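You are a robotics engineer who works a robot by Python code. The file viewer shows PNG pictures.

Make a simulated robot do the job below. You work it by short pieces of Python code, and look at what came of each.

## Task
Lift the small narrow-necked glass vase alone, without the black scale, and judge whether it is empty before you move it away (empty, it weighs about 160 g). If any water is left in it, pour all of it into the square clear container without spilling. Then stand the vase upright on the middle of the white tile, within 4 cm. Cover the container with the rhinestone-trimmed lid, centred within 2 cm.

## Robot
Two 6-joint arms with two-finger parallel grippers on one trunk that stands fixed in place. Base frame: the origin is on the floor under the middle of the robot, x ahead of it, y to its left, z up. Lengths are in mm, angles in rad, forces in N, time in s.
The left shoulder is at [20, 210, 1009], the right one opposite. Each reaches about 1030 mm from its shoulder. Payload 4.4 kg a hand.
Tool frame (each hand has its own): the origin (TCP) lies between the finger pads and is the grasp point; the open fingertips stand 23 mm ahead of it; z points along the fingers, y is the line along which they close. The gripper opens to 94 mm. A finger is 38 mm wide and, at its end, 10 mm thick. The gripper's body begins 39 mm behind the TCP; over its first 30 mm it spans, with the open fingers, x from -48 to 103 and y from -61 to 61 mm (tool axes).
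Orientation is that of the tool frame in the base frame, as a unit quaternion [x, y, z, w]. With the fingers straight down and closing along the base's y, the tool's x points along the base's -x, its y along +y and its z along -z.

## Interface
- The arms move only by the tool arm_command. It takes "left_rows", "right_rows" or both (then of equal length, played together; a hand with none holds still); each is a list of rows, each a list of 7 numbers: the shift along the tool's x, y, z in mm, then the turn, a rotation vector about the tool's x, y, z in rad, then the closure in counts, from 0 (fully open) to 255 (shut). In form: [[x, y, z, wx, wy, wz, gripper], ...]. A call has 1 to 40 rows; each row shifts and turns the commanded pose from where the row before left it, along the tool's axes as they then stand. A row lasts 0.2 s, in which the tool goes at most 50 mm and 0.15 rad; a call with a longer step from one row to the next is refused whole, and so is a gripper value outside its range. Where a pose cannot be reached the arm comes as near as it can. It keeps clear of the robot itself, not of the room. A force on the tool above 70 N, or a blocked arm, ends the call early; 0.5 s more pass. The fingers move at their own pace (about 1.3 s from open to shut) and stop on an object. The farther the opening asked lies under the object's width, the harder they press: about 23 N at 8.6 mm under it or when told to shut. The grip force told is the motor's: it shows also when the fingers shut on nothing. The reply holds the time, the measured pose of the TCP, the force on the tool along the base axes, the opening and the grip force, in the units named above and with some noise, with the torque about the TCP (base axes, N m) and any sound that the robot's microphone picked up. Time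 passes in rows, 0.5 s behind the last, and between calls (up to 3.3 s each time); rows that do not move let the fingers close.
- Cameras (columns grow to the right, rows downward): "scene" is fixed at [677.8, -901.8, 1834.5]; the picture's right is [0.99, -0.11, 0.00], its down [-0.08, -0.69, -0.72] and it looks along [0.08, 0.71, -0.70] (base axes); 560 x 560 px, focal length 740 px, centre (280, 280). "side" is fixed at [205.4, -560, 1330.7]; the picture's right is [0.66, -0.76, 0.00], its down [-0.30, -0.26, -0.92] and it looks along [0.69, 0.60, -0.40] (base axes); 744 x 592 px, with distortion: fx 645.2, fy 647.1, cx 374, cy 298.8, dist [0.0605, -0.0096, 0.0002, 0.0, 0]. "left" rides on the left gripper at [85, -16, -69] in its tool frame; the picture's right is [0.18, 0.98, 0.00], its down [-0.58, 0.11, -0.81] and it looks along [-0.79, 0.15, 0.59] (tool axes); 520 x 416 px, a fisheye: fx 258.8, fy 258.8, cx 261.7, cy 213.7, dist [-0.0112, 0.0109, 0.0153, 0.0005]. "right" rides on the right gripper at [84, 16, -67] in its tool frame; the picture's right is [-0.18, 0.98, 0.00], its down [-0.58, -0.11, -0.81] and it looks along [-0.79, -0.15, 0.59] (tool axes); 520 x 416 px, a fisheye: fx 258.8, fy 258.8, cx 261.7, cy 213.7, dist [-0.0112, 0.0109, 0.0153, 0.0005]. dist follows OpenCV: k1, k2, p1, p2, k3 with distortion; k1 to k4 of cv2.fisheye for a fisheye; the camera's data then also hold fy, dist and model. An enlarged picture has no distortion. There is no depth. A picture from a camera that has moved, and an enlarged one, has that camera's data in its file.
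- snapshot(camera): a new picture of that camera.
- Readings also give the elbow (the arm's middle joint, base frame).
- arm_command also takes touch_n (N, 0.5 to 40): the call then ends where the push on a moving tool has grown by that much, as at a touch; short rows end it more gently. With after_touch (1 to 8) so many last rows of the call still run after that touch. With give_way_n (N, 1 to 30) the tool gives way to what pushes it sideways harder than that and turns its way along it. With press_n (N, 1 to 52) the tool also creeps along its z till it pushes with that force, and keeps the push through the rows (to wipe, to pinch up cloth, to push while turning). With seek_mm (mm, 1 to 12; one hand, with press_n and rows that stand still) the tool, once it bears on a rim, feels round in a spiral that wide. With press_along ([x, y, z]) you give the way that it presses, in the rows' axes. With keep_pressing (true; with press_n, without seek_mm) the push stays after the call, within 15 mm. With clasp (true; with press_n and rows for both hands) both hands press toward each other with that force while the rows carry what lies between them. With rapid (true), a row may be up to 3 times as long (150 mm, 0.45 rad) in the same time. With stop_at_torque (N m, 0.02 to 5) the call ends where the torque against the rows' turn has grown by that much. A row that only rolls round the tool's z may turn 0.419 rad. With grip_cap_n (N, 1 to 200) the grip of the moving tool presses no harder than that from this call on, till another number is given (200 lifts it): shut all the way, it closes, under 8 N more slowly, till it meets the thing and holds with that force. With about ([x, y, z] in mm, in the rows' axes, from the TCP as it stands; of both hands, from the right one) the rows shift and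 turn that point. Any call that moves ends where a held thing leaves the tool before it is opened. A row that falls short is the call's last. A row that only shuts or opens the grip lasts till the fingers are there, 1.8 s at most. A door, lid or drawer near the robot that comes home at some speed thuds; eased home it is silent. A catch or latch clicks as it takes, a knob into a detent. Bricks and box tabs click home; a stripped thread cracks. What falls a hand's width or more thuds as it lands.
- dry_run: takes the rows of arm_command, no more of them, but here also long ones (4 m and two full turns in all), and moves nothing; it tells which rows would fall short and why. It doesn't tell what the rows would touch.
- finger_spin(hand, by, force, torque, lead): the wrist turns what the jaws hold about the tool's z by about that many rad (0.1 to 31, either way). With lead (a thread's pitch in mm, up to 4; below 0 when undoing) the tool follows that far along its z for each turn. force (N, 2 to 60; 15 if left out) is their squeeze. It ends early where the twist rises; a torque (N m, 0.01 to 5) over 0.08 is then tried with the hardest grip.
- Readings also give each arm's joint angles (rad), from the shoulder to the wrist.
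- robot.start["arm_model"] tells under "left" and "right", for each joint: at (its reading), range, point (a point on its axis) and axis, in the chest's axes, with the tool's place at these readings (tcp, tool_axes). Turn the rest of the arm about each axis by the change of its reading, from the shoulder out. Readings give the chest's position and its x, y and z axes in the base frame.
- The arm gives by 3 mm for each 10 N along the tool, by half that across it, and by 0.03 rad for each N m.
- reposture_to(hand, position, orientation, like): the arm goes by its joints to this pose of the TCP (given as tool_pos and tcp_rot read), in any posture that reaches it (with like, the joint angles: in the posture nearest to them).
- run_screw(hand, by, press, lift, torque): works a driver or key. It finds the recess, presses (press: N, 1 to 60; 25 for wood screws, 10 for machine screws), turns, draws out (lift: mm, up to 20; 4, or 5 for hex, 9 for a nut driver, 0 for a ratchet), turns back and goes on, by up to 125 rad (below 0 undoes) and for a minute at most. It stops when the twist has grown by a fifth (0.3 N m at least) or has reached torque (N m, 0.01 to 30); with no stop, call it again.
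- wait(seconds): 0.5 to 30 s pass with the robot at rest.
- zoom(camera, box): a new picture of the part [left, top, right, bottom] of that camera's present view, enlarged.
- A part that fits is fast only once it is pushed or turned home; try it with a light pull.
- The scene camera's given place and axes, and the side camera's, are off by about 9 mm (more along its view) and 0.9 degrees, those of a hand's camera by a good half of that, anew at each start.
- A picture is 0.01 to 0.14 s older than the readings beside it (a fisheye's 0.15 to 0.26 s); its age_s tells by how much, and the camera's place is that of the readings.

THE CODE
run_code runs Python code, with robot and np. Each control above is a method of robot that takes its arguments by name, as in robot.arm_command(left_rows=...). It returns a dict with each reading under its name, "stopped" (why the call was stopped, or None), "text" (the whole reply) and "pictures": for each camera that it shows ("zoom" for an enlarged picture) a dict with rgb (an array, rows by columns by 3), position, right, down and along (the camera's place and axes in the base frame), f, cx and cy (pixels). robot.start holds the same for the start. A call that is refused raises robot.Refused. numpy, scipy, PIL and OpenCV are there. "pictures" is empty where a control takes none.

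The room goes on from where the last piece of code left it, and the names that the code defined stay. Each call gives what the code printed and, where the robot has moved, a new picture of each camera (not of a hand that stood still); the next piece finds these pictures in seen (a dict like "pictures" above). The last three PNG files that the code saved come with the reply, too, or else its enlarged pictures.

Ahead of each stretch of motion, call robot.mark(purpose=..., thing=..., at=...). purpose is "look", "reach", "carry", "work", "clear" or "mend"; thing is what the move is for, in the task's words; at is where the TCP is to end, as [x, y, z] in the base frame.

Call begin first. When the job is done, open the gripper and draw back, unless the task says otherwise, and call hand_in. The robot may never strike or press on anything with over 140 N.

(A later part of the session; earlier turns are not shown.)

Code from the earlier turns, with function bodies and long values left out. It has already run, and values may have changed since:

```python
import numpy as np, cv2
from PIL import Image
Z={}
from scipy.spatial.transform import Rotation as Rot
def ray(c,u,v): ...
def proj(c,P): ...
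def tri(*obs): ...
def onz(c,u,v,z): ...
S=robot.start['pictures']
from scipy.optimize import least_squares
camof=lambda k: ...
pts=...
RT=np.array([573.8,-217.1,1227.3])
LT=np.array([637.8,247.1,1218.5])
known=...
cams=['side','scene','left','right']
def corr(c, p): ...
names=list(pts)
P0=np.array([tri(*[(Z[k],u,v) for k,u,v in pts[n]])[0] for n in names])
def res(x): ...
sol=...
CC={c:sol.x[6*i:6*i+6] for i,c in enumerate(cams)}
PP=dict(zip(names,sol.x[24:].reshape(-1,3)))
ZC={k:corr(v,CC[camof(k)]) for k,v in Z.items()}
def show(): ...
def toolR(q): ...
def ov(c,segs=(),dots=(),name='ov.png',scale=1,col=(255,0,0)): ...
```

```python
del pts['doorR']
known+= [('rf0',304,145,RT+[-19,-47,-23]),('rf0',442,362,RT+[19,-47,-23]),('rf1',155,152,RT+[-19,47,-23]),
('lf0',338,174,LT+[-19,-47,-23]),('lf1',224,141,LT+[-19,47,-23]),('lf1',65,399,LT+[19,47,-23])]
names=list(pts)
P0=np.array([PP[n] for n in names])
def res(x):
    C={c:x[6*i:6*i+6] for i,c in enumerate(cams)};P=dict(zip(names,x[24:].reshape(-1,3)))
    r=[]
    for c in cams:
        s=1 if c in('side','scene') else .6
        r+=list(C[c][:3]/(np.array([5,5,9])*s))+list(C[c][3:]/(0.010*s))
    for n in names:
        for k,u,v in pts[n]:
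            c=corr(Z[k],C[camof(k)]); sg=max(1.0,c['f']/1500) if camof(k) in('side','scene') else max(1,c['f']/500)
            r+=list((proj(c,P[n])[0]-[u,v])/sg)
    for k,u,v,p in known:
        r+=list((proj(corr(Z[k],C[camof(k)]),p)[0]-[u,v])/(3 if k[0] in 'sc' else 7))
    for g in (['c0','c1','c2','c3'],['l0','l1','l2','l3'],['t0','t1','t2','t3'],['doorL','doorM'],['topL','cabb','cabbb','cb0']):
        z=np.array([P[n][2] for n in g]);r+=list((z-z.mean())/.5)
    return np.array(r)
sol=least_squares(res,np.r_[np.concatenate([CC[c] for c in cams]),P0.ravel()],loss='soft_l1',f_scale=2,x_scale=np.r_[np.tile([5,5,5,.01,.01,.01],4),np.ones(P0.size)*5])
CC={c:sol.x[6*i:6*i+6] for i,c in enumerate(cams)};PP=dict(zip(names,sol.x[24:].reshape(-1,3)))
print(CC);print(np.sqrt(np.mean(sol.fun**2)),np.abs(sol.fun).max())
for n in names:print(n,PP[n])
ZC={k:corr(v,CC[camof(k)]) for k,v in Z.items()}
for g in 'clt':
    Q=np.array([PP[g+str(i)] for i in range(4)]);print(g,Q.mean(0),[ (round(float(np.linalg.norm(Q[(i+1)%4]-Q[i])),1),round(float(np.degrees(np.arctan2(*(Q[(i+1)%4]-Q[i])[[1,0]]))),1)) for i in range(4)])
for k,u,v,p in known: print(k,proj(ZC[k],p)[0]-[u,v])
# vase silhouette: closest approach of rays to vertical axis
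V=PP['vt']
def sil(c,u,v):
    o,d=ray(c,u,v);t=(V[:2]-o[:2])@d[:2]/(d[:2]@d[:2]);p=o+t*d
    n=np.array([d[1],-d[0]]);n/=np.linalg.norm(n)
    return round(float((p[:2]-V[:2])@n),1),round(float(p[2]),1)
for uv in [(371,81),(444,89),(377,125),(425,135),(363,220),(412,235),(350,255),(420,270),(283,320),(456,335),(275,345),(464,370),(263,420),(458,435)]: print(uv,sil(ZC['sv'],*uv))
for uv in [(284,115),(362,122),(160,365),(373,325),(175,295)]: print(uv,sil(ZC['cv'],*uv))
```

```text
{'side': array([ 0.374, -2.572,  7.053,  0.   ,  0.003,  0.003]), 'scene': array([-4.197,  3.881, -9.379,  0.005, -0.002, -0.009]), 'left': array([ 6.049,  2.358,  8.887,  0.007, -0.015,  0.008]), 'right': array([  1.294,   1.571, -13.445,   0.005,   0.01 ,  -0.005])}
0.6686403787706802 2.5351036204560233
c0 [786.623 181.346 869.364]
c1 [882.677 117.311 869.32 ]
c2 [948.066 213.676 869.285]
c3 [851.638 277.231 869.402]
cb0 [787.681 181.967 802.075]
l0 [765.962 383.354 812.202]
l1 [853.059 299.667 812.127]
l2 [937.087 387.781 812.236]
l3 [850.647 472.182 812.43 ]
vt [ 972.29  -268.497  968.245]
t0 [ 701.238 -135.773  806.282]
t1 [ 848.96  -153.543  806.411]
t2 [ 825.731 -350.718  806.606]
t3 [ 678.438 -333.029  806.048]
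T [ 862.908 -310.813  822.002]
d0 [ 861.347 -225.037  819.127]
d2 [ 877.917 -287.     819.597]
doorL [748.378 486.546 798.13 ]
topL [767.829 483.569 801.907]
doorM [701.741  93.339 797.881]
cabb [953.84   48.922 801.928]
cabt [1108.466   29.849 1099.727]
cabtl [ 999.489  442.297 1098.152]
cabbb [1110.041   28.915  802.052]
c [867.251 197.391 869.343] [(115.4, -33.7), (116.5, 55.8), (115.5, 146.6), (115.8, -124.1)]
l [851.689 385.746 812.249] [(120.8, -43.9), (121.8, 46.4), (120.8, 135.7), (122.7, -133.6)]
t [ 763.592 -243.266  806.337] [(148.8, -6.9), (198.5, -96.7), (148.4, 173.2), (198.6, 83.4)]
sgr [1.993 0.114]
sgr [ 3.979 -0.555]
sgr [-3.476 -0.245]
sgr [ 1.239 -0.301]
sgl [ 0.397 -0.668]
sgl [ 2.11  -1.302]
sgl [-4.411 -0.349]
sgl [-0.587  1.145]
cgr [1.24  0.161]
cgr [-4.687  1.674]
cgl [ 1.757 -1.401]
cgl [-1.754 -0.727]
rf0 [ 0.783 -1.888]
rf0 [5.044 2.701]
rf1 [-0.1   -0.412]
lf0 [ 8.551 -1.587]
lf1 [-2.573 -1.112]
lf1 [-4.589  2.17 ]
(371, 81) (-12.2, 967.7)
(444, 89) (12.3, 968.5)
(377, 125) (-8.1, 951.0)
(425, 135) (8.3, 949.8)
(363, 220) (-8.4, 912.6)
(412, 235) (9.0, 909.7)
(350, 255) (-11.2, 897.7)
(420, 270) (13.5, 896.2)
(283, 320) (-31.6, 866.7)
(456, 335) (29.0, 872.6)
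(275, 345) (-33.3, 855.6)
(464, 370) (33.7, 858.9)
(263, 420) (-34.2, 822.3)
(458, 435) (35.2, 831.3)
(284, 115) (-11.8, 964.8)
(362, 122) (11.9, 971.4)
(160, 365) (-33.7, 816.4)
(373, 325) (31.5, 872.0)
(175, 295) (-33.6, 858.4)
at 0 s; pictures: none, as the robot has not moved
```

```python
AM=robot.start['arm_model'];CH=np.array([0,0,1009.])
def fk(h,q,full=False):
    m=AM[h];R=np.eye(3);t=np.zeros(3);P=[];Ax=[]
    for i in range(7):
        a=np.array(m['axis'][i]);p=np.array(m['point'][i])
        P.append(R@p+t+CH);Ax.append(R@a)
        if i==2: continue
        Ri=Rot.from_rotvec(a/np.linalg.norm(a)*(q[i]-m['at'][i])).as_matrix()
        t=t+R@(p-Ri@p);R=R@Ri
    p=R@np.array(m['tcp'])+t+CH;Rt=R@np.array(m['tool_axes']).T
    return (p,Rt,np.array(P),np.array(Ax)) if full else (p,Rt)
def ik(h,p,R,q0,it=60,lim=True):
    q=np.array(q0,float);rg=np.array(AM[h]['range'])
    for _ in range(it):
        pp,RR,P,Ax=fk(h,q,True)
        e=np.r_[(p-pp)/300,Rot.from_matrix(R@RR.T).as_rotvec()]
        if np.linalg.norm(e)<1e-4:break
        J=np.vstack([np.cross(Ax,pp-P).T/300,Ax.T])
        dq=J.T@np.linalg.solve(J@J.T+1e-4*np.eye(6),e)
        q+=dq*min(1,.3/np.abs(dq).max())
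        if lim:q=np.clip(q,rg[:,0],rg[:,1])
    return q,np.linalg.norm(e)
D=np.radians
Rz=lambda a:Rot.from_euler('z',a,degrees=True).as_matrix()
Ry=lambda a:Rot.from_euler('y',a,degrees=True).as_matrix()
Rx=lambda a:Rot.from_euler('x',a,degrees=True).as_matrix()
UP0=np.array([[0,0,1],[0,-1,0],[1,0,0.]]).T  # x up, y right, z ahead
def ori(head,pitch,roll=0): return Rz(head)@Ry(pitch)@UP0@Rz(roll)
def allik(h,p,R,n=40):
    rg=np.array(AM[h]['range']);out=[];rs=np.random.RandomState(0)
    for _ in range(n):
        q,e=ik(h,p,R,rs.uniform(rg[:,0],rg[:,1]))
        if e<1e-3 and not any(np.abs(q-o).max()<.05 for o in out):out.append(q)
    return out
for hd in(-40,-30,-20,-10,0,15,30):
    R=ori(hd,22);p=np.array([972.3,-268.5,851])-10*Rz(hd)[:,0]
    print(hd,allik('right',p,R))
Z['scam']=robot.zoom(camera='side',box=[175,0,445,215])['pictures']['zoom']
Z['ccam']=robot.zoom(camera='scene',box=[15,120,195,300])['pictures']['zoom']
Z['scaml']=robot.zoom(camera='side',box=[0,0,180,143])['pictures']['zoom']
```

```text
-40 [array([ 0.017,  1.374,  0.   ,  0.887, -2.043,  0.862, -1.037]), array([-0.027,  1.441,  0.   ,  0.392,  1.519, -0.787,  1.525])]
-30 [array([ 0.062,  1.306,  0.   ,  1.004, -2.258,  0.725, -0.929]), array([-0.009,  1.35 ,  0.   ,  0.583,  1.393, -0.62 ,  1.618])]
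-20 [array([ 0.111,  1.263,  0.   ,  1.051, -2.5  ,  0.579, -0.811]), array([ 0.012,  1.295,  0.   ,  0.694,  1.26 , -0.452,  1.69 ])]
-10 [array([ 0.16 ,  1.24 ,  0.   ,  1.03 , -2.812,  0.415, -0.624]), array([ 0.032,  1.261,  0.   ,  0.759,  1.083, -0.287,  1.795])]
0 [array([ 0.036,  1.243,  0.   ,  0.835,  0.583, -0.174,  2.226])]
15 [array([0.129, 1.257, 0.   , 0.683, 1.172, 0.231, 1.499]), array([ 0.093,  1.223,  0.   ,  1.04 , -0.666, -0.296, -2.962])]
30 [array([0.157, 1.327, 0.   , 0.498, 0.95 , 0.555, 1.632]), array([ 0.2  ,  1.263,  0.   ,  0.967, -1.483, -0.48 , -2.336])]
at 0 s; pictures: 024_zoom.png, 025_zoom.png, 026_zoom.png
```

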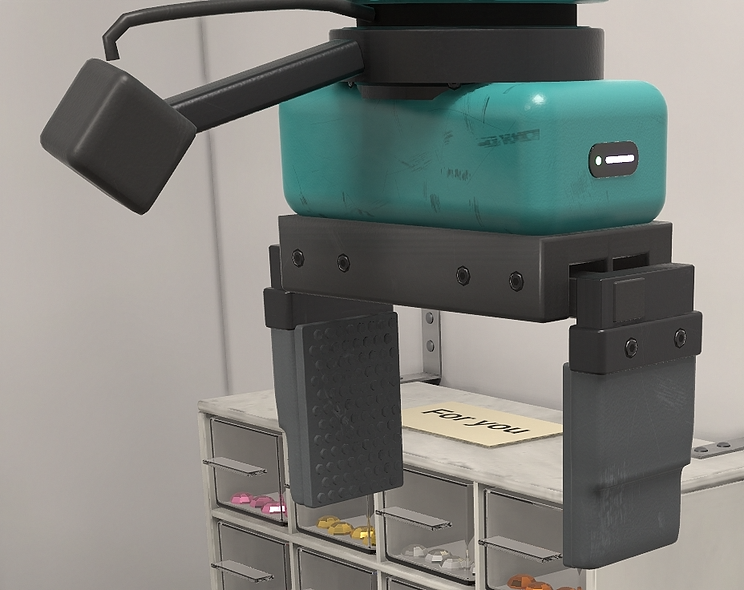

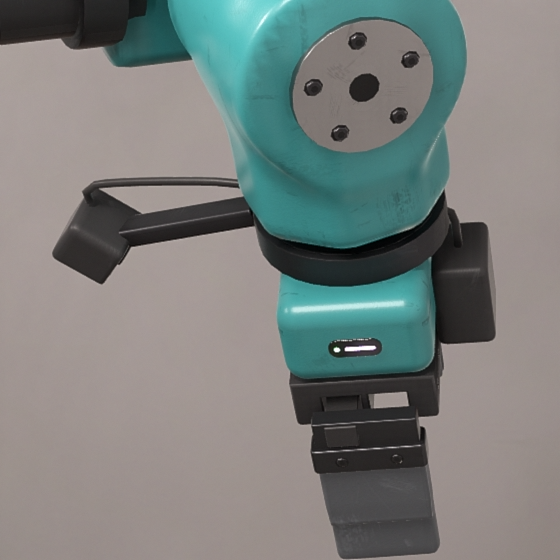

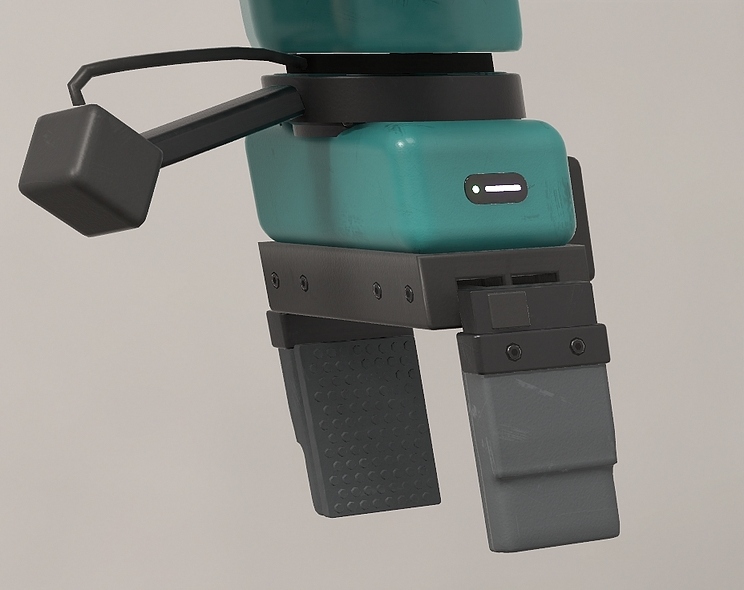

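```python
ZC={k:corr(v,CC[camof(k)]) for k,v in Z.items()}
DOWN=np.diag([-1.,1,-1])
MOUNT={}
for h,T in(('right',RT),('left',LT)):
    c=corr(S[h],CC[h]);MOUNT[h]=(DOWN.T@(c['position']-T),DOWN.T@np.stack([c['right'],c['down'],c['along']],1));print(h,MOUNT[h])
def box(lo,hi,R=np.eye(3),o=np.zeros(3)):
    lo=np.array(lo,float);hi=np.array(hi,float);return (np.array(o)+R@(lo+hi)/2,R,(hi-lo)/2)
def gboxes(h,op):
    mp,mR=MOUNT[h];w=op/2
    B={'rail':box([-21,-50,-58],[21,50,-39]),'teal':box([-22,-51,-88],[22,51,-58]),'back':box([-48,-30,-92],[-22,30,-56]),
       'ring':box([-30,-30,-107],[30,30,-88]),'cam':box([-11,-11,-22],[11,11,1],mR,mp),
       'strut':box([25,min(0,mp[1])-5,-104],[105,max(0,mp[1])+5,-75]),'wrist':box([-45,-45,-215],[45,45,-107])}
    for s,n in((1,'p'),(-1,'m')):
        a=sorted([s*w,s*(w+10)]);b=sorted([s*w,s*(w+14)])
        B['tip'+n]=box([-19,a[0],0],[19,a[1],23]);B['fin'+n]=box([-20,b[0],-52],[20,b[1],3])
    return B
def tb(b,p,R): return (p+R@b[0],R@b[1],b[2])
import itertools
def edges(b):
    c,R,hf=b;E=[]
    for i in range(3):
        for s in itertools.product((-1,1),repeat=2):
            a=np.insert(s,i,-1);d=np.insert(s,i,1);E.append([c+R@((a+(d-a)*t)*hf) for t in np.linspace(0,1,5)])
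    return E
E=[e for b in gboxes('right',94).values() for e in edges(tb(b,RT,DOWN))]
a=ov(ZC['scam'],E,name='a.png');b=ov(ZC['ccam'],E,name='b.png')
VB=np.array([972.5,-268.6,819.3])
prof=np.array([(0,33.5),(3,34.8),(38,33.5),(48,31.5),(55,28),(77,12.5),(91,8.7),(131,8.2),(141,10),(149,12.3),(150.5,11.5)])
ang=np.linspace(0,2*np.pi,49)
ov(ZC['sv'],[[VB+[r*np.cos(t),r*np.sin(t),z] for t in ang] for z,r in prof],name='c.png');
```

```text
right (array([ 93.613,  17.583, -75.614]), array([[-0.172, -0.585, -0.792],
       [ 0.985, -0.105, -0.137],
       [-0.003, -0.804,  0.595]]))
left (array([ 78.895,  -8.581, -65.348]), array([[ 0.167, -0.588, -0.791],
       [ 0.986,  0.102,  0.133],
       [ 0.003, -0.802,  0.597]]))
at 0 s; pictures: a.png, b.png, c.png
```

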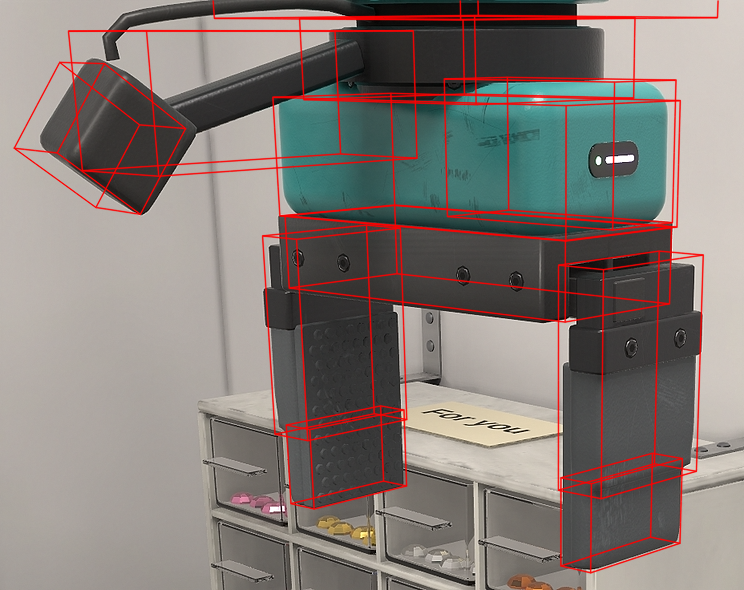

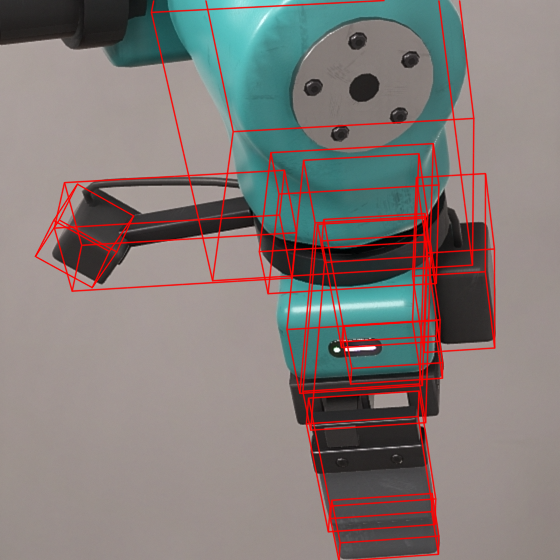

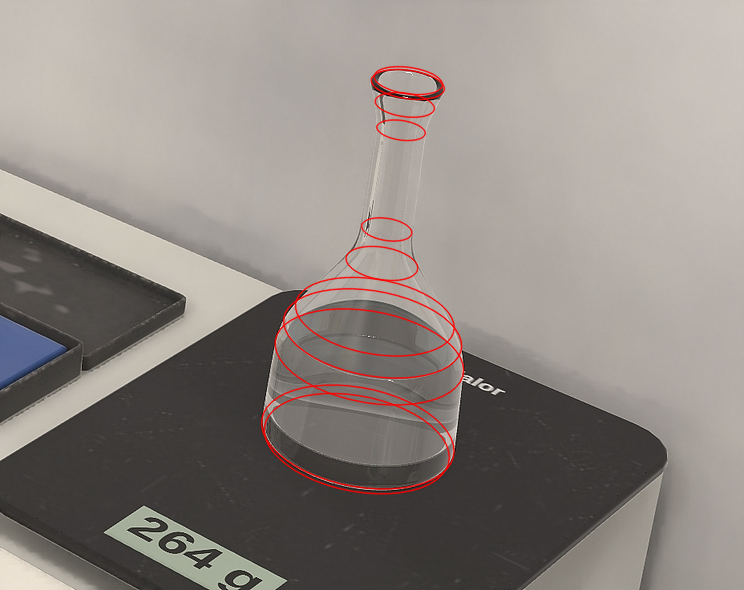

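```python
from scipy.spatial.transform import Slerp
_gb=gboxes
def gboxes(h,op):
    B=_gb(h,op);mp=np.array([84,16,-67.]) if h=='right' else np.array([85,-16,-69.])
    B['cam']=box([-11.5,-11.5,-32],[11.5,11.5,2],MOUNT[h][1],mp)
    B['strut']=box([25,min(0,mp[1])-5,-104],[100,max(0,mp[1])+5,-75]);return B
def bpts(b,step=4):
    c,R,hf=b;g=[np.linspace(-x,x,max(2,int(2*x/step)+1)) for x in hf]
    P=np.array(np.meshgrid(*g)).reshape(3,-1).T;P=P[(np.abs(np.abs(P)-hf)<1e-6).any(1)];return c+P@R.T
def sdf(b,P):
    c,R,hf=b;q=np.abs((P-c)@R)-hf;return np.linalg.norm(np.maximum(q,0),axis=1)+np.minimum(q.max(1),0)
TZ=802.;CT=np.array([867.3,197.4,TZ]);RTb=Rz(-6.8)
stamp=tri((ZC['ct'],209,141),(ZC['st'],101,78))[0];print('stamp',stamp)
ENV={'table':box([-520,-1000,-300],[400,0,0],RTb,PP['topL']),'cont':box([-61.5,-61.5,0],[61.5,61.5,68],Rz(56.1),CT),
 'cab':box([-20,0,0],[170,398,300],RTb,PP['cabb']),'stamp':box([-17,-32,-70],[17,32,15],RTb,stamp),
 'scale':box([-132,-80,-17],[90,80,1],RTb,VB),'T':box([-9,-9,-3],[9,9,1],RTb,PP['T']),'tile':box([-75,-100,-5],[75,100,0],RTb,[763.6,-243.3,806.5])}
VP=np.array([[r*np.cos(t),r*np.sin(t),z] for z in np.arange(0,151,2.5) for r in[np.interp(z,*prof.T)] for t in ang])
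PIT=22;Rg=ori(0,PIT);pg=np.array([-8,0,32.])
GP={k:bpts(b) for k,b in gboxes('right',68).items()}
for k,P in GP.items():
    Q=P@Rg.T+pg;print(k,'minz',Q[:,2].min().round(1),'to vase',(np.hypot(Q[:,0],Q[:,1])-np.interp(Q[:,2],*prof.T)).min().round(1))
# held volume v tilt
g=np.array(np.meshgrid(np.arange(-35,35.1,1),np.arange(-35,35.1,1),np.arange(5.5,150,1))).reshape(3,-1).T
g=g[np.hypot(g[:,0],g[:,1])<np.interp(g[:,2],*prof.T)-2.2];print('vol',len(g)/1000)
for t in(60,70,75,80,85,90,95,100,105,110,120,130):
    hgt=g[:,2]*np.cos(D(t))-g[:,1]*np.sin(D(t));zz=np.arange(60,150);lv=(zz*np.cos(D(t))-(np.interp(zz,*prof.T)-2.2)*np.sin(D(t)));i=lv.argmax()
    print(t,((hgt<lv[i])&(g[:,2]<zz[i])).sum()/1000,end='; ')
def vase2tool(pv,Rv): return pv+Rv@pg,Rv@Rg
def pourpose(L,t,phi,s):
    R0=Rz(phi-90)@Rx(-t);return np.array(L)-R0@[0,11.5,150],R0@Rz(s)
def clear(pv,Rv):
    p,R=vase2tool(pv,Rv);A=dict({k:P@R.T+p for k,P in GP.items()},vase=VP@Rv.T+pv)
    return sorted([(round(float(sdf(b,P).min()),1),e,k) for e,b in ENV.items() for k,P in A.items()])[:3]
for phi,s in((85,10),(80,20)):
    print('\n',phi,s);q=np.array([0.012,1.295,0,0.694,1.26,-0.452,1.69])
    for t in(45,60,70,80,90,100,110,120,135,150):
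        L=CT+[0,0,68+20]-20*Rz(phi)[:,0]
        pv,Rv=pourpose(L,t,phi,s);q,e=ik('right',*vase2tool(pv,Rv),q);print(t,q,round(e,4),clear(pv,Rv))
```

```text
stamp [841.616 -71.783 863.386]
rail minz 27.1 to vase 12.4
teal minz 33.3 to vase 32.6
back minz 8.5 to vase 34.5
ring minz 37.1 to vase 65.0
cam minz 128.5 to vase 17.5
strut minz 83.3 to vase 28.6
wrist minz 30.4 to vase 81.9
tipp minz 5.8 to vase -0.6
finp minz 12.3 to vase 0.6
tipm minz 5.8 to vase -0.6
finm minz 12.3 to vase 0.6
vol 186.901
60 183.325; 70 181.479; 75 164.224; 80 131.449; 85 97.983; 90 66.759; 95 45.037; 100 28.545; 105 14.139; 110 6.592; 120 0.707; 130 0.0; 
 85 10
45 [-0.42   1.408  0.     0.906  1.213 -0.815  1.136] 0.0 [(-37.2, 'table', 'tipm'), (-33.5, 'table', 'vase'), (-33.0, 'table', 'finm')]
60 [-0.428  1.381  0.     0.92   1.214 -0.921  0.889] 0.0 [(-12.5, 'table', 'tipm'), (-9.8, 'table', 'finm'), (-5.9, 'table', 'vase')]
70 [-0.437  1.368  0.     0.921  1.202 -0.991  0.729] 0.0 [(4.3, 'cont', 'vase'), (7.8, 'table', 'tipm'), (9.5, 'table', 'finm')]
80 [-0.448  1.359  0.     0.916  1.181 -1.056  0.57 ] 0.0 [(13.7, 'cont', 'vase'), (30.6, 'table', 'tipm'), (31.1, 'table', 'finm')]
90 [-0.462  1.354  0.     0.905  1.152 -1.117  0.412] 0.0 [(19.6, 'cont', 'vase'), (33.5, 'cont', 'strut'), (34.6, 'cont', 'wrist')]
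100 [-0.477  1.355  0.     0.888  1.114 -1.171  0.254] 0.0 [(19.7, 'cont', 'vase'), (32.8, 'cont', 'strut'), (37.8, 'cont', 'wrist')]
110 [-0.494  1.36   0.     0.866  1.07  -1.215  0.095] 0.0 [(19.8, 'cont', 'vase'), (31.8, 'cont', 'strut'), (39.1, 'cont', 'cam')]
120 [-0.511  1.371  0.     0.838  1.02  -1.25  -0.064] 0.0 [(19.8, 'cont', 'vase'), (28.9, 'cont', 'strut'), (33.9, 'cont', 'cam')]
135 [-0.536  1.396  0.     0.788  0.937 -1.28  -0.305] 0.0 [(19.8, 'cont', 'vase'), (23.2, 'cont', 'strut'), (25.3, 'cont', 'cam')]
150 [-0.559  1.431  0.     0.73   0.848 -1.281 -0.544] 0.0001 [(16.3, 'cont', 'cam'), (17.3, 'cont', 'strut'), (19.9, 'cont', 'vase')]

 80 20
45 [-0.408  1.365  0.     0.936  1.367 -0.735  0.986] 0.0001 [(-36.5, 'table', 'tipm'), (-33.5, 'table', 'vase'), (-29.9, 'table', 'finm')]
60 [-0.42   1.342  0.     0.929  1.414 -0.866  0.707] 0.0 [(-11.7, 'table', 'tipm'), (-6.1, 'table', 'finm'), (-5.9, 'table', 'vase')]
70 [-0.433  1.334  0.     0.912  1.423 -0.956  0.535] 0.0001 [(5.4, 'cont', 'vase'), (8.7, 'table', 'tipm'), (13.5, 'table', 'finm')]
80 [-0.448  1.333  0.     0.885  1.416 -1.045  0.367] 0.0001 [(14.4, 'cont', 'vase'), (31.6, 'table', 'tipm'), (33.9, 'cont', 'wrist')]
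90 [-0.466  1.34   0.     0.849  1.395 -1.128  0.201] 0.0 [(19.6, 'cont', 'vase'), (37.3, 'cont', 'wrist'), (40.5, 'cont', 'strut')]
100 [-0.485  1.354  0.     0.804  1.362 -1.204  0.035] 0.0 [(19.7, 'cont', 'vase'), (39.7, 'cont', 'strut'), (40.7, 'cont', 'wrist')]
110 [-0.505  1.375  0.     0.749  1.317 -1.27  -0.133] 0.0 [(19.8, 'cont', 'vase'), (38.3, 'cont', 'strut'), (44.0, 'cont', 'wrist')]
120 [-0.525  1.404  0.     0.685  1.263 -1.321 -0.304] 0.0 [(19.8, 'cont', 'vase'), (36.4, 'cont', 'strut'), (38.5, 'cont', 'cam')]
135 [-0.553  1.464  0.     0.57   1.166 -1.368 -0.567] 0.0 [(19.8, 'cont', 'vase'), (29.1, 'cont', 'cam'), (31.4, 'cont', 'strut')]
150 [-0.578  1.545  0.     0.423  1.06  -1.368 -0.84 ] 0.0 [(19.0, 'cont', 'cam'), (19.9, 'cont', 'vase'), (23.2, 'cont', 'strut')]
at 0 s; pictures: none, as the robot has not moved
```

```python
HD=-20
pG,RG=vase2tool(VB,Rz(HD));pPre=pG-85*RG[:,2]+[0,0,15]
qPre,e=ik('right',pPre,RG,[0.012,1.295,0,0.694,1.26,-0.452,1.69]);print(pG,pPre,qPre,e)
q0=np.array(robot.start['right_joint angles'])
GO={h:{k:bpts(b) for k,b in gboxes(h,94).items()} for h in('left','right')}
for u in np.linspace(0,1,11):
    p,R=fk('right',q0+(qPre-q0)*u);A=np.vstack(list(GO['right'].values()))@R.T+p
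    print(round(u,1),p,R[:,2],min((round(float(sdf(b,A).min())),k) for k,b in dict(ENV,vase=box([-35,-35,0],[35,35,150],np.eye(3),VB)).items()))
CMD={'right':(RT.copy(),DOWN.copy()),'left':(LT.copy(),DOWN.copy())}
def mkrows(h,poses,g,start=None):
    p,R=start or CMD[h];rows=[];g=np.broadcast_to(g,len(poses))
    for (p2,R2),gi in zip(poses,g):
        rows.append([*map(float,R.T@(p2-p)),*map(float,Rot.from_matrix(R.T@R2).as_rotvec()),float(gi)]);p,R=p2,R2
    return rows
ease=lambda u:u*u*(3-2*u)
def line(a,b,n,f=ease):
    s=Slerp([0,1],Rot.from_matrix([a[1],b[1]]))
    return [(a[0]+(b[0]-a[0])*f(u),s(f(u)).as_matrix()) for u in np.arange(1,n+1)/n]
def meas(r,h): return np.array(r[h+'_tool_pos']),toolR(r[h+'_tcp_rot'])
def rep(r,hs):
    print('t',r['t'],'stopped',r['stopped'],[l for l in r['text'].split('\n') if not l.startswith(('left_','right_','chest','t:'))])
    for h in hs:
        p,R=meas(r,h);print(h,p,'err',p-CMD[h][0],Rot.from_matrix(R@CMD[h][1].T).as_rotvec(),'F',r[h+'_force'],'T',r[h+'_ft_torque'],'open',r[h+'_opening'],r[h+'_grip_force'],'q',r[h+'_joint angles'])
def go(h,poses,g,**kw):
    global last
    last=robot.arm_command(**{h+'_rows':mkrows(h,poses,g)},**kw)
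    CMD[h]=poses[-1] if not last['stopped'] else meas(last,h)
    rep(last,[h]);return last
def zoom(cam,b): return corr(robot.zoom(camera=cam,box=[int(x) for x in b])['pictures']['zoom'],CC[cam])
def zoomat(cam,P,half):
    c=corr(robot.snapshot(camera=cam)['pictures'][cam],CC[cam]);u,v=proj(c,P)[0];H,W=c['rgb'].shape[:2]
    hv=half*(.79 if cam=='side' else 1)
    u=np.clip(u,half,W-half);v=np.clip(v,hv,H-hv);return zoom(cam,[u-half,v-hv,u+half,v+hv])
```

```text
[ 964.982 -265.864  851.3  ] [ 890.925 -238.909  898.142] [-0.067  1.075  0.     1.141  0.999 -0.613  2.038] 1.6943111335008615e-07
0.0 [ 573.708 -217.192 1227.491] [ 0.001 -0.001 -1.   ] (402, 'stamp')
0.1 [ 619.548 -181.446 1194.013] [ 0.096  0.183 -0.978] (343, 'cab')
0.2 [ 665.591 -150.834 1165.04 ] [ 0.208  0.338 -0.918] (280, 'cab')
0.3 [ 711.678 -128.116 1139.214] [ 0.336  0.449 -0.828] (229, 'cab')
0.4 [ 756.891 -115.387 1114.612] [ 0.475  0.504 -0.721] (188, 'cab')
0.5 [ 799.557 -113.822 1089.08 ] [ 0.617  0.495 -0.612] (157, 'stamp')
0.6 [ 837.399 -123.509 1060.597] [ 0.747  0.422 -0.514] (123, 'stamp')
0.7 [ 867.805 -143.392 1027.614] [ 0.851  0.29  -0.438] (81, 'vase')
0.8 [ 888.183 -171.346  989.325] [ 0.914  0.111 -0.389] (25, 'vase')
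0.9 [ 896.354 -204.372  945.827] [ 0.924 -0.098 -0.37 ] (14, 'vase')
1.0 [ 890.925 -238.909  898.142] [ 0.871 -0.317 -0.375] (29, 'vase')
at 0 s; pictures: none, as the robot has not moved
```

```python
pPre=pG-135*RG[:,2]+[0,0,15]
qPre,e=ik('right',pPre,RG,qPre);print(pPre,qPre)
cl=[]
for u in np.linspace(0,1,21):
    p,R=fk('right',q0+(qPre-q0)*u);A=np.vstack(list(GO['right'].values()))@R.T+p
    cl.append(min((round(float(sdf(b,A).min())),k) for k,b in dict(ENV,vase=box([-35,-35,0],[35,35,150],np.eye(3),VB)).items()))
print(min(cl))
if min(cl)[0]>45:
    robot.mark(purpose='reach',thing='small narrow-necked glass vase',at=pG.tolist())
    last=robot.reposture_to(hand='right',position=pPre.tolist(),orientation=Rot.from_matrix(RG).as_quat().tolist(),like=qPre.tolist())
    CMD['right']=(pPre,RG);rep(last,['right'])
    r0=last
    c1=zoomat('right',VB+[0,0,50],110)
    ov(c1,[[VB+[r*np.cos(t),r*np.sin(t),z] for t in ang] for z,r in prof[[0,2,5,6,9]]],name='a.png')
    c2=zoomat('side',(VB+pPre)/2+[0,0,30],150)
    ov(c2,[e for k,b in gboxes('right',94).items() if k[:3] in('tip','cam') for e in edges(tb(b,*CMD['right']))],name='b.png')
```

```text
[ 847.361 -223.053  916.872] [-0.108  0.984  0.     1.336  0.938 -0.698  2.149]
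(55, 'stamp')
t 4.1 stopped None []
right [ 848.1 -221.9  916. ] err [ 0.739  1.153 -0.872] [ 0.001 -0.003  0.001] F [0.9, 0.5, -0.4] T [0.01, 0.01, 0.0] open 93.7 0.1 q [-0.108, 0.983, 0.0, 1.339, 0.93, -0.696, 2.157]
at 4 s; pictures: scene, right, side, a.png, b.png
```

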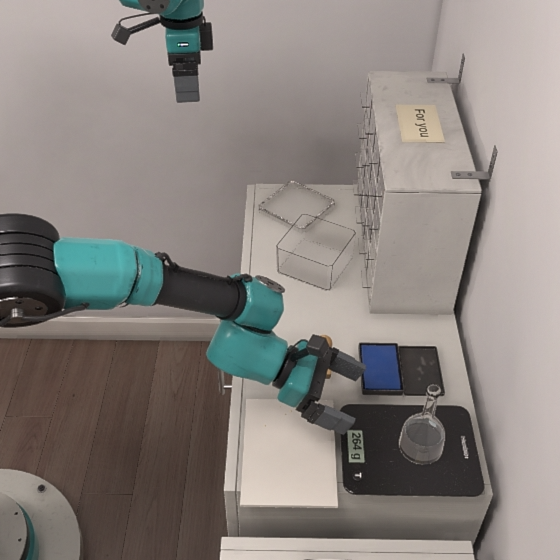

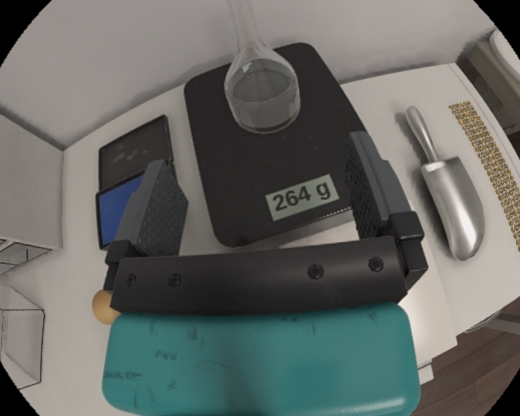

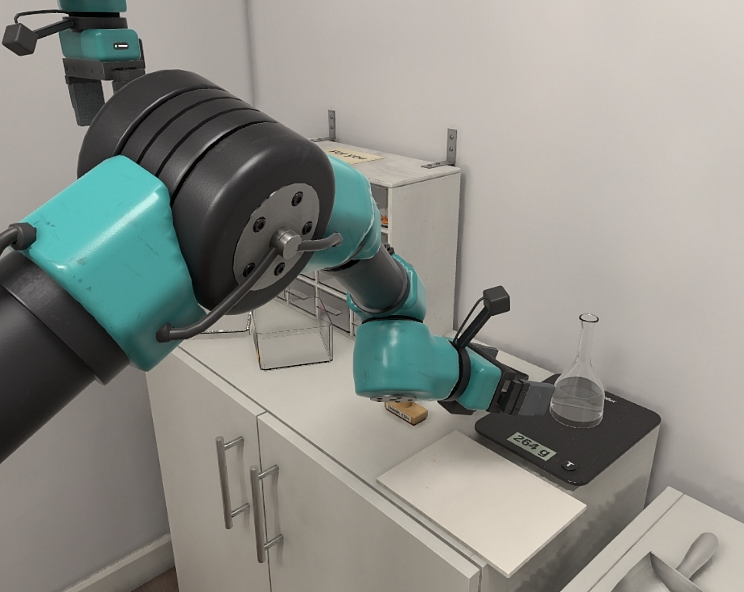

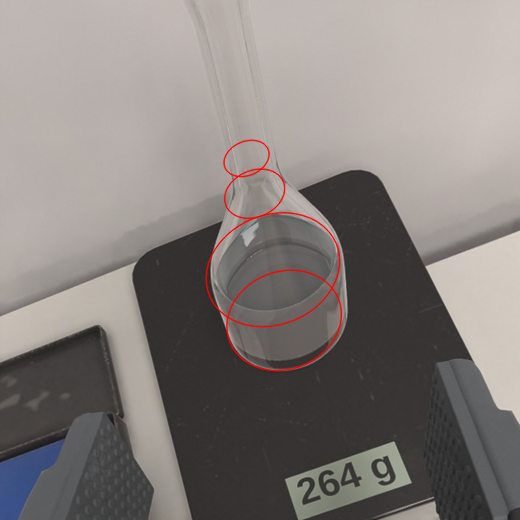

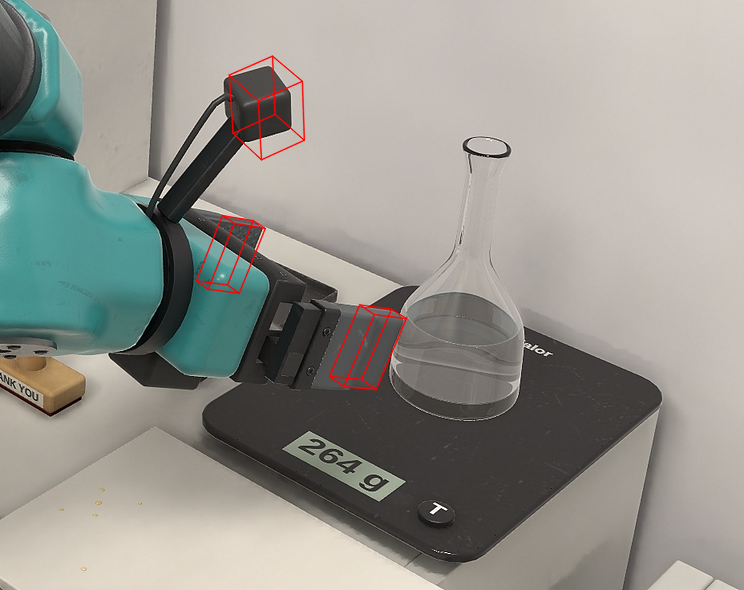

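```python
VB2=VB+1.5*RG[:,1]
pG,RG=vase2tool(VB2,Rz(HD))
P=[(pG-135*(1-ease(u))*RG[:,2]+[0,0,15*(1-ease(u))**2],RG) for u in np.arange(1,11)/10]
r1=go('right',P+[P[-1]]*2,0)
if not r1['stopped'] and np.linalg.norm(r1['right_force'])<4:
    r2=go('right',[P[-1]]*2,130)
    zoomat('side',VB+[0,0,70],100)
```

```text
t 6.5 stopped None ["right joints allow a turn about the tool's z of: [1.222, -4.712]"]
right [ 962.6 -266.9  851.9] err [-1.869  0.373  0.6  ] [ 0.001 -0.     0.003] F [0.0, 0.1, 0.4] T [0.02, -0.03, 0.0] open 93.7 0.0 q [0.014, 1.292, 0.0, 0.698, 1.258, -0.449, 1.691]
t 7.5 stopped None ["right joints allow a turn about the tool's z of: [1.222, -4.712]"]
right [ 962.7 -266.7  852. ] err [-1.769  0.573  0.7  ] [ 0.002 -0.     0.001] F [0.2, 0.9, 0.5] T [-0.01, 0.0, -0.01] open 67.4 23.1 q [0.014, 1.29, 0.0, 0.698, 1.257, -0.449, 1.693]
at 8 s; pictures: scene, right, side, 036_zoom.png
```

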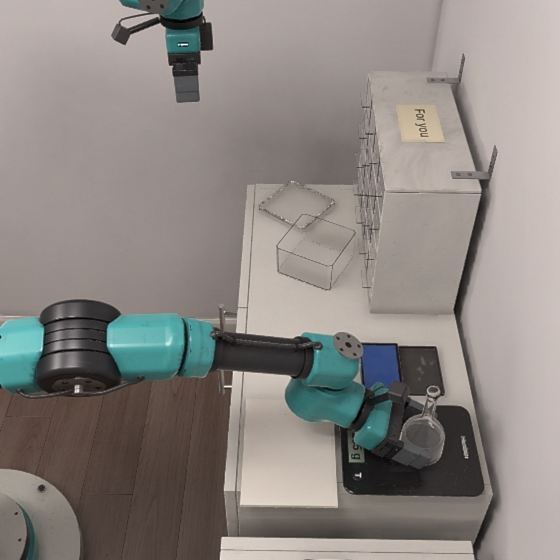

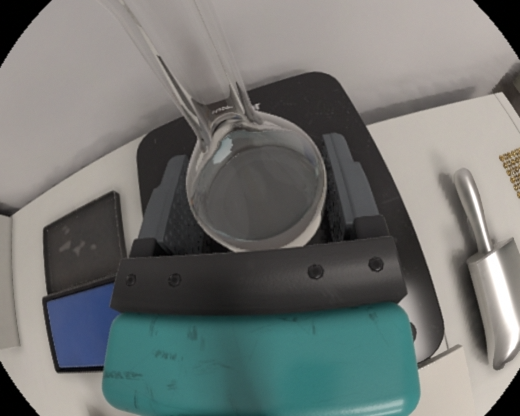

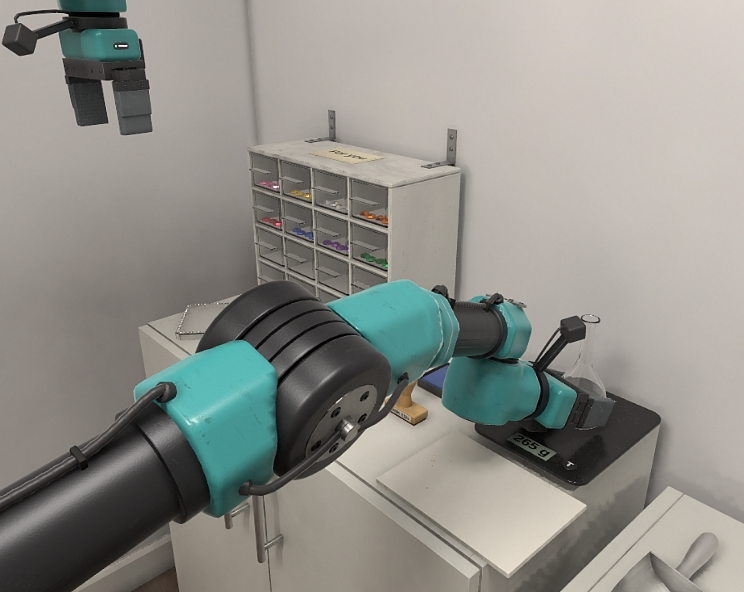

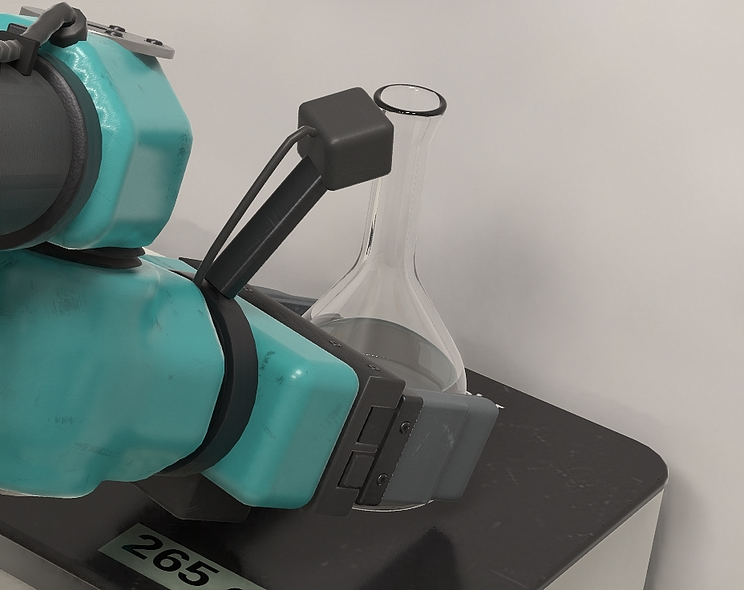

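```python
w0=robot.wait(seconds=1.0);rep(w0,['right'])
robot.mark(purpose='carry',thing='small narrow-necked glass vase',at=(pG+[0,0,50]).tolist())
go('right',line(CMD['right'],(pG+[0,0,50],RG),6),130)
w1=robot.wait(seconds=1.5);rep(w1,['right'])
print('mass',(w0['right_force'][2]-w1['right_force'][2])/9.81e-3)
c2=zoomat('side',VB+[0,0,90],120);c3=zoomat('scene',VB+[0,0,110],70)
rings=lambda pv,Rv,idx=(0,2,6,9):[[pv+Rv@[r*np.cos(t),r*np.sin(t),z] for t in ang] for z,r in prof[list(idx)]]
ov(c2,rings(VB2+[0,0,50],np.eye(3)),name='a.png');ov(c3,rings(VB2+[0,0,50],np.eye(3)),name='b.png');
```

```text
t 8.5 stopped None []
right [ 962.7 -266.7  852. ] err [-1.769  0.573  0.7  ] [ 0.002 -0.     0.001] F [-0.2, 0.3, 0.9] T [0.01, 0.02, -0.02] open 67.4 23.1 q [0.014, 1.29, 0.0, 0.698, 1.257, -0.449, 1.693]
t 10.2 stopped None ["right joints allow a turn about the tool's z of: [1.396, -4.538]"]
right [ 965.1 -267.5  899.8] err [ 0.631 -0.227 -1.5  ] [ 0.001 -0.     0.003] F [0.8, 0.3, -2.4] T [-0.01, 0.05, 0.01] open 67.4 23.0 q [0.003, 1.227, 0.0, 0.707, 1.379, -0.443, 1.56]
t 11.7 stopped None []
right [ 965.1 -267.5  899.8] err [ 0.631 -0.227 -1.5  ] [ 0.001 -0.     0.003] F [-0.8, 0.6, -2.7] T [0.02, 0.01, -0.03] open 67.4 23.0 q [0.003, 1.227, 0.0, 0.707, 1.379, -0.443, 1.562]
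mass 366.97247706422024
at 12 s; pictures: scene, right, side, a.png, b.png
```

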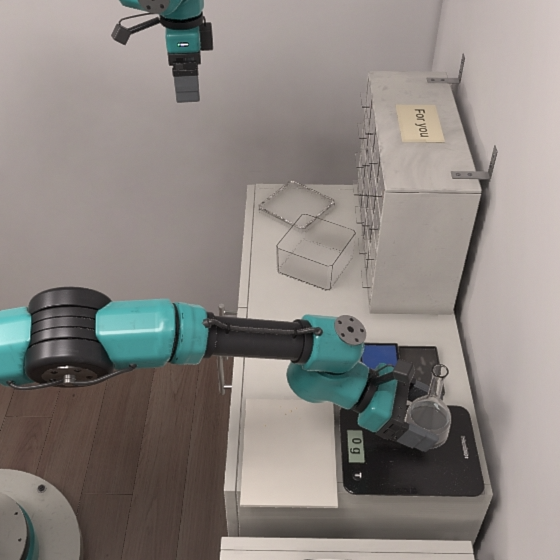

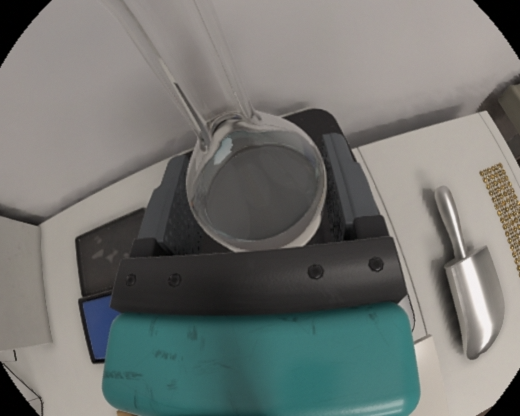

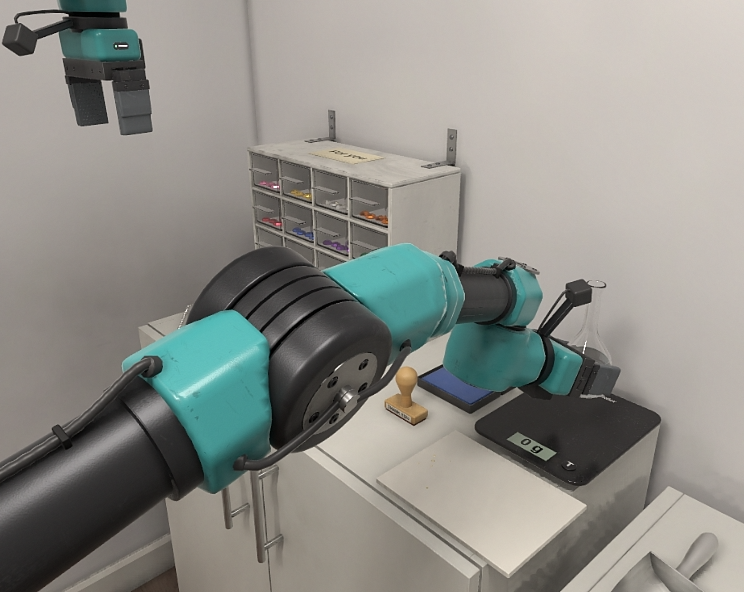

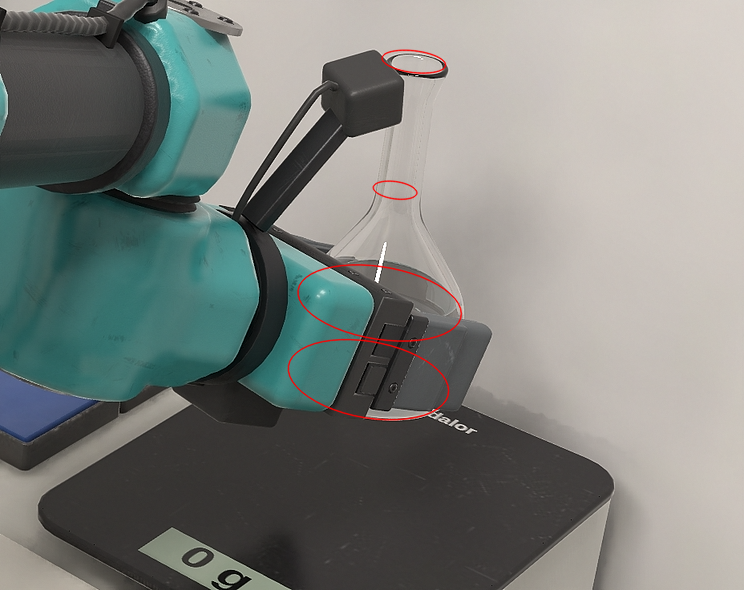

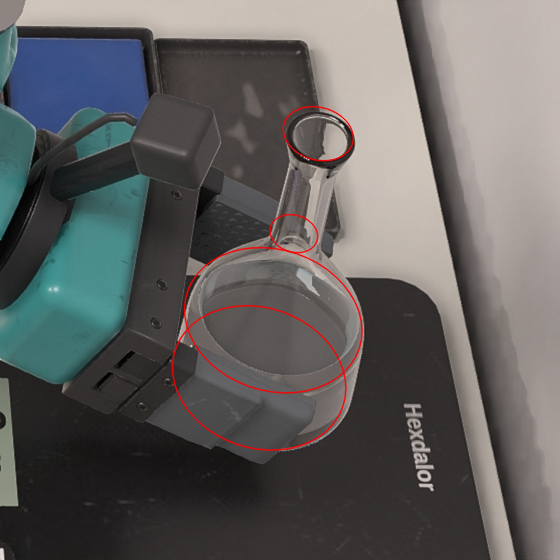

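```python
pg=np.array([-9.5,0,32.5]);PHI=85;SP=15
def wristpts(h,q):
    p,R,P,Ax=fk(h,q,True);a=Ax[5];u=np.cross(a,[0.3,.5,.8]);u/=np.linalg.norm(u);v=np.cross(a,u)
    W=[P[5]+a*s+45*(u*np.cos(t)+v*np.sin(t)) for s in(-70,-35,0,35,70) for t in ang[::2]]
    return np.array(W)
def Lip(t):
    hgt=np.interp(t,[65,72,80,90,100,130,150],[42,29,19,13,12,12,14])
    back=np.interp(t,[65,80,110,150],[22,18,15,8])
    return CT+[0,0,68+hgt]-back*Rz(PHI)[:,0]
pv0=CMD['right'][0]-Rz(HD)@pg
pv1,Rv1=pourpose(Lip(65),65,PHI,SP);print(pv0,pv1)
B=np.array([pv0,pv0+[-50,50,45],pv1+[0,-110,100],pv1])
bez=lambda B,u:(1-u)**3*B[0]+3*u*(1-u)**2*B[1]+3*u*u*(1-u)*B[2]+u**3*B[3]
path=[];q=np.array(last['right_joint angles'])
for u in ease(np.arange(1,25)/24):
    pv=bez(B,u);Rv=Rz(PHI-90)@Rx(-65*u**2)@Rz(-15+(SP+15)*u)
    path.append(vase2tool(pv,Rv));q,e=ik('right',*path[-1],q)
    W=wristpts('right',q)
    print(pv,round(65*u*u),q,clear(pv,Rv)[0],min((round(float(sdf(b,W).min())),k) for k,b in ENV.items()))
print(robot.dry_run(right_rows=mkrows('right',path,130))['text'])
rows=np.array(mkrows('right',path,130));print(np.linalg.norm(rows[:,:3],axis=1).max(),np.linalg.norm(rows[:,3:6],axis=1).max())
```

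```text
[ 973.397 -270.523  868.8  ] [853.11   35.213 859.03 ]
[ 972.635 -269.756  869.484] 0 [ 0.002  1.223  0.     0.714  1.373 -0.446  1.567] (49.2, 'scale', 'vase') (67, 'stamp')
[ 970.422 -267.461  871.455] 0 [-0.002  1.213  0.     0.734  1.356 -0.444  1.585] (51.1, 'scale', 'vase') (68, 'stamp')
[ 966.846 -263.557  874.591] 0 [-0.008  1.198  0.     0.764  1.328 -0.443  1.612] (54.2, 'scale', 'vase') (70, 'stamp')
[ 961.988 -257.889  878.745] 0 [-0.018  1.178  0.     0.804  1.29  -0.443  1.647] (58.2, 'scale', 'vase') (73, 'stamp')
[ 955.941 -250.279  883.74 ] 1 [-0.03   1.156  0.     0.85   1.246 -0.445  1.685] (63.0, 'scale', 'vase') (77, 'stamp')
[ 948.819 -240.575  889.356] 2 [-0.046  1.133  0.     0.901  1.199 -0.452  1.722] (68.1, 'scale', 'vase') (80, 'stamp')
[ 940.774 -228.688  895.319] 3 [-0.065  1.11   0.     0.954  1.152 -0.463  1.754] (67.5, 'stamp', 'wrist') (84, 'stamp')
[ 931.995 -214.62   901.312] 4 [-0.087  1.088  0.     1.006  1.109 -0.479  1.773] (63.5, 'stamp', 'wrist') (87, 'stamp')
[ 922.712 -198.473  906.976] 7 [-0.112  1.07   0.     1.055  1.076 -0.5    1.776] (58.7, 'stamp', 'back') (90, 'stamp')
[ 913.182 -180.458  911.937] 9 [-0.14   1.055  0.     1.098  1.053 -0.523  1.761] (50.0, 'stamp', 'back') (93, 'stamp')
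[ 903.686 -160.887  915.821] 12 [-0.169  1.045  0.     1.135  1.044 -0.55   1.724] (43.1, 'stamp', 'back') (97, 'stamp')
[ 894.504 -140.155  918.29 ] 16 [-0.2    1.042  0.     1.162  1.046 -0.579  1.668] (39.2, 'stamp', 'vase') (102, 'stamp')
[ 885.905 -118.723  919.067] 21 [-0.232  1.045  0.     1.18   1.059 -0.609  1.594] (33.3, 'stamp', 'vase') (109, 'stamp')
[878.125 -97.09  917.971] 25 [-0.263  1.055  0.     1.187  1.08  -0.64   1.506] (27.5, 'stamp', 'vase') (117, 'stamp')
[871.351 -75.769 914.941] 30 [-0.293  1.072  0.     1.184  1.108 -0.672  1.406] (20.6, 'stamp', 'vase') (123, 'stamp')
[865.705 -55.257 910.057] 36 [-0.321  1.095  0.     1.17   1.14  -0.704  1.299] (18.0, 'stamp', 'vase') (118, 'table')
[861.235 -36.018 903.555] 41 [-0.347  1.125  0.     1.148  1.172 -0.737  1.189] (22.2, 'stamp', 'vase') (111, 'table')
[857.913 -18.465 895.823] 46 [-0.369  1.158  0.     1.118  1.204 -0.77   1.081] (28.6, 'stamp', 'vase') (102, 'table')
[855.634  -2.95  887.395] 51 [-0.387  1.193  0.     1.083  1.233 -0.801  0.978] (35.0, 'stamp', 'vase') (92, 'table')
[854.231  10.234 878.921] 56 [-0.402  1.228  0.     1.046  1.258 -0.829  0.885] (41.9, 'stamp', 'vase') (81, 'table')
[853.493  20.846 871.128] 60 [-0.414  1.26   0.     1.01   1.278 -0.853  0.806] (34.6, 'table', 'tipm') (72, 'table')
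[853.191  28.68  864.765] 62 [-0.422  1.287  0.     0.98   1.292 -0.872  0.745] (25.1, 'cont', 'vase') (64, 'table')
[853.116  33.54  860.538] 64 [-0.427  1.305  0.     0.959  1.301 -0.884  0.706] (18.7, 'cont', 'vase') (58, 'table')
[853.11   35.213 859.03 ] 65 [-0.429  1.311  0.     0.951  1.305 -0.888  0.692] (16.4, 'cont', 'vase') (57, 'table')
every row is in reach
25.08548611554311 0.09760923399345589
at 12 s; pictures: scene, side
```

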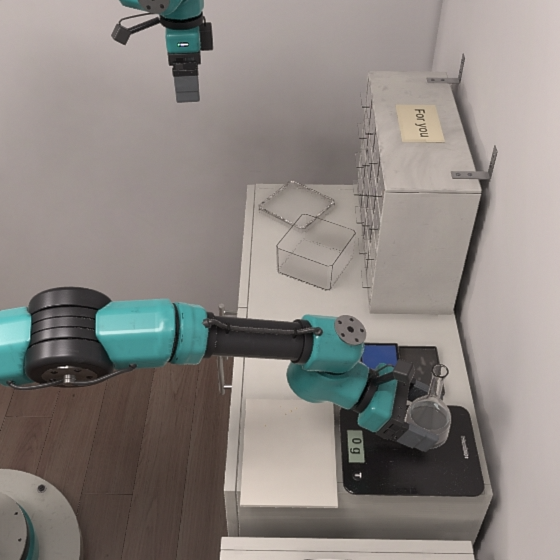

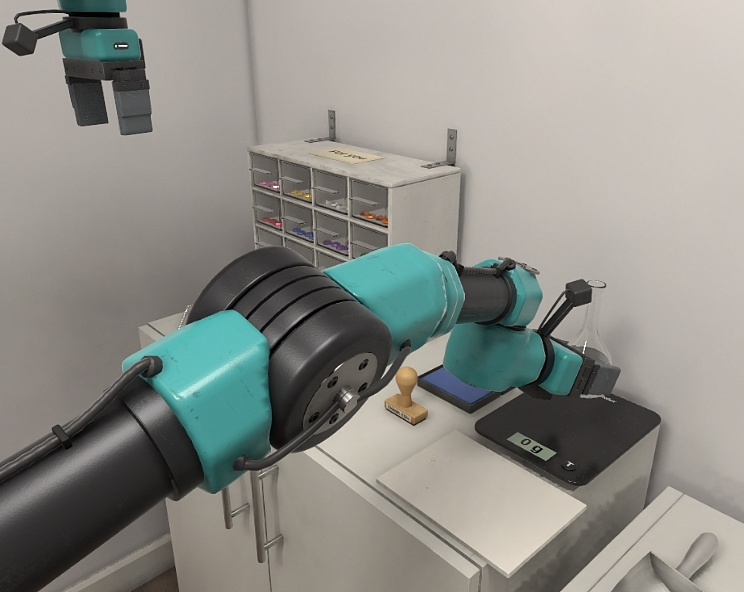

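```python
robot.mark(purpose='carry',thing='small narrow-necked glass vase',at=path[-1][0].tolist())
go('right',path,130)
def octo(c,a,hw,ch,z): 
    P=np.array([(hw,hw-ch),(hw-ch,hw),(-hw+ch,hw),(-hw,hw-ch),(-hw,-hw+ch),(-hw+ch,-hw),(hw-ch,-hw),(hw,-hw+ch),(hw,hw-ch)])
    return np.c_[P@Rz(a)[:2,:2].T+np.array(c)[:2],np.full(9,z)]
E=rings(pv1,Rv1,(9,))+[octo(CT,56.1,61,6,869.4),[Lip(65),np.r_[Lip(65)[:2],869.4]]]
ov(zoomat('scene',CT+[0,-60,70],90),E,name='a.png');ov(zoomat('left',CT+[0,-40,70],75),E,name='b.png');
```

```text
t 16.7 stopped None ["right joints allow a turn about the tool's z of: [2.269, -3.665]"]
right [845.5  64.4 874.8] err [-0.946  0.079 -0.193] [ 0.001 -0.004  0.   ] F [-0.4, 0.0, -2.4] T [-0.03, 0.05, 0.02] open 67.4 23.3 q [-0.429, 1.311, 0.0, 0.953, 1.299, -0.89, 0.702]
at 17 s; pictures: scene, right, side, a.png, b.png
```

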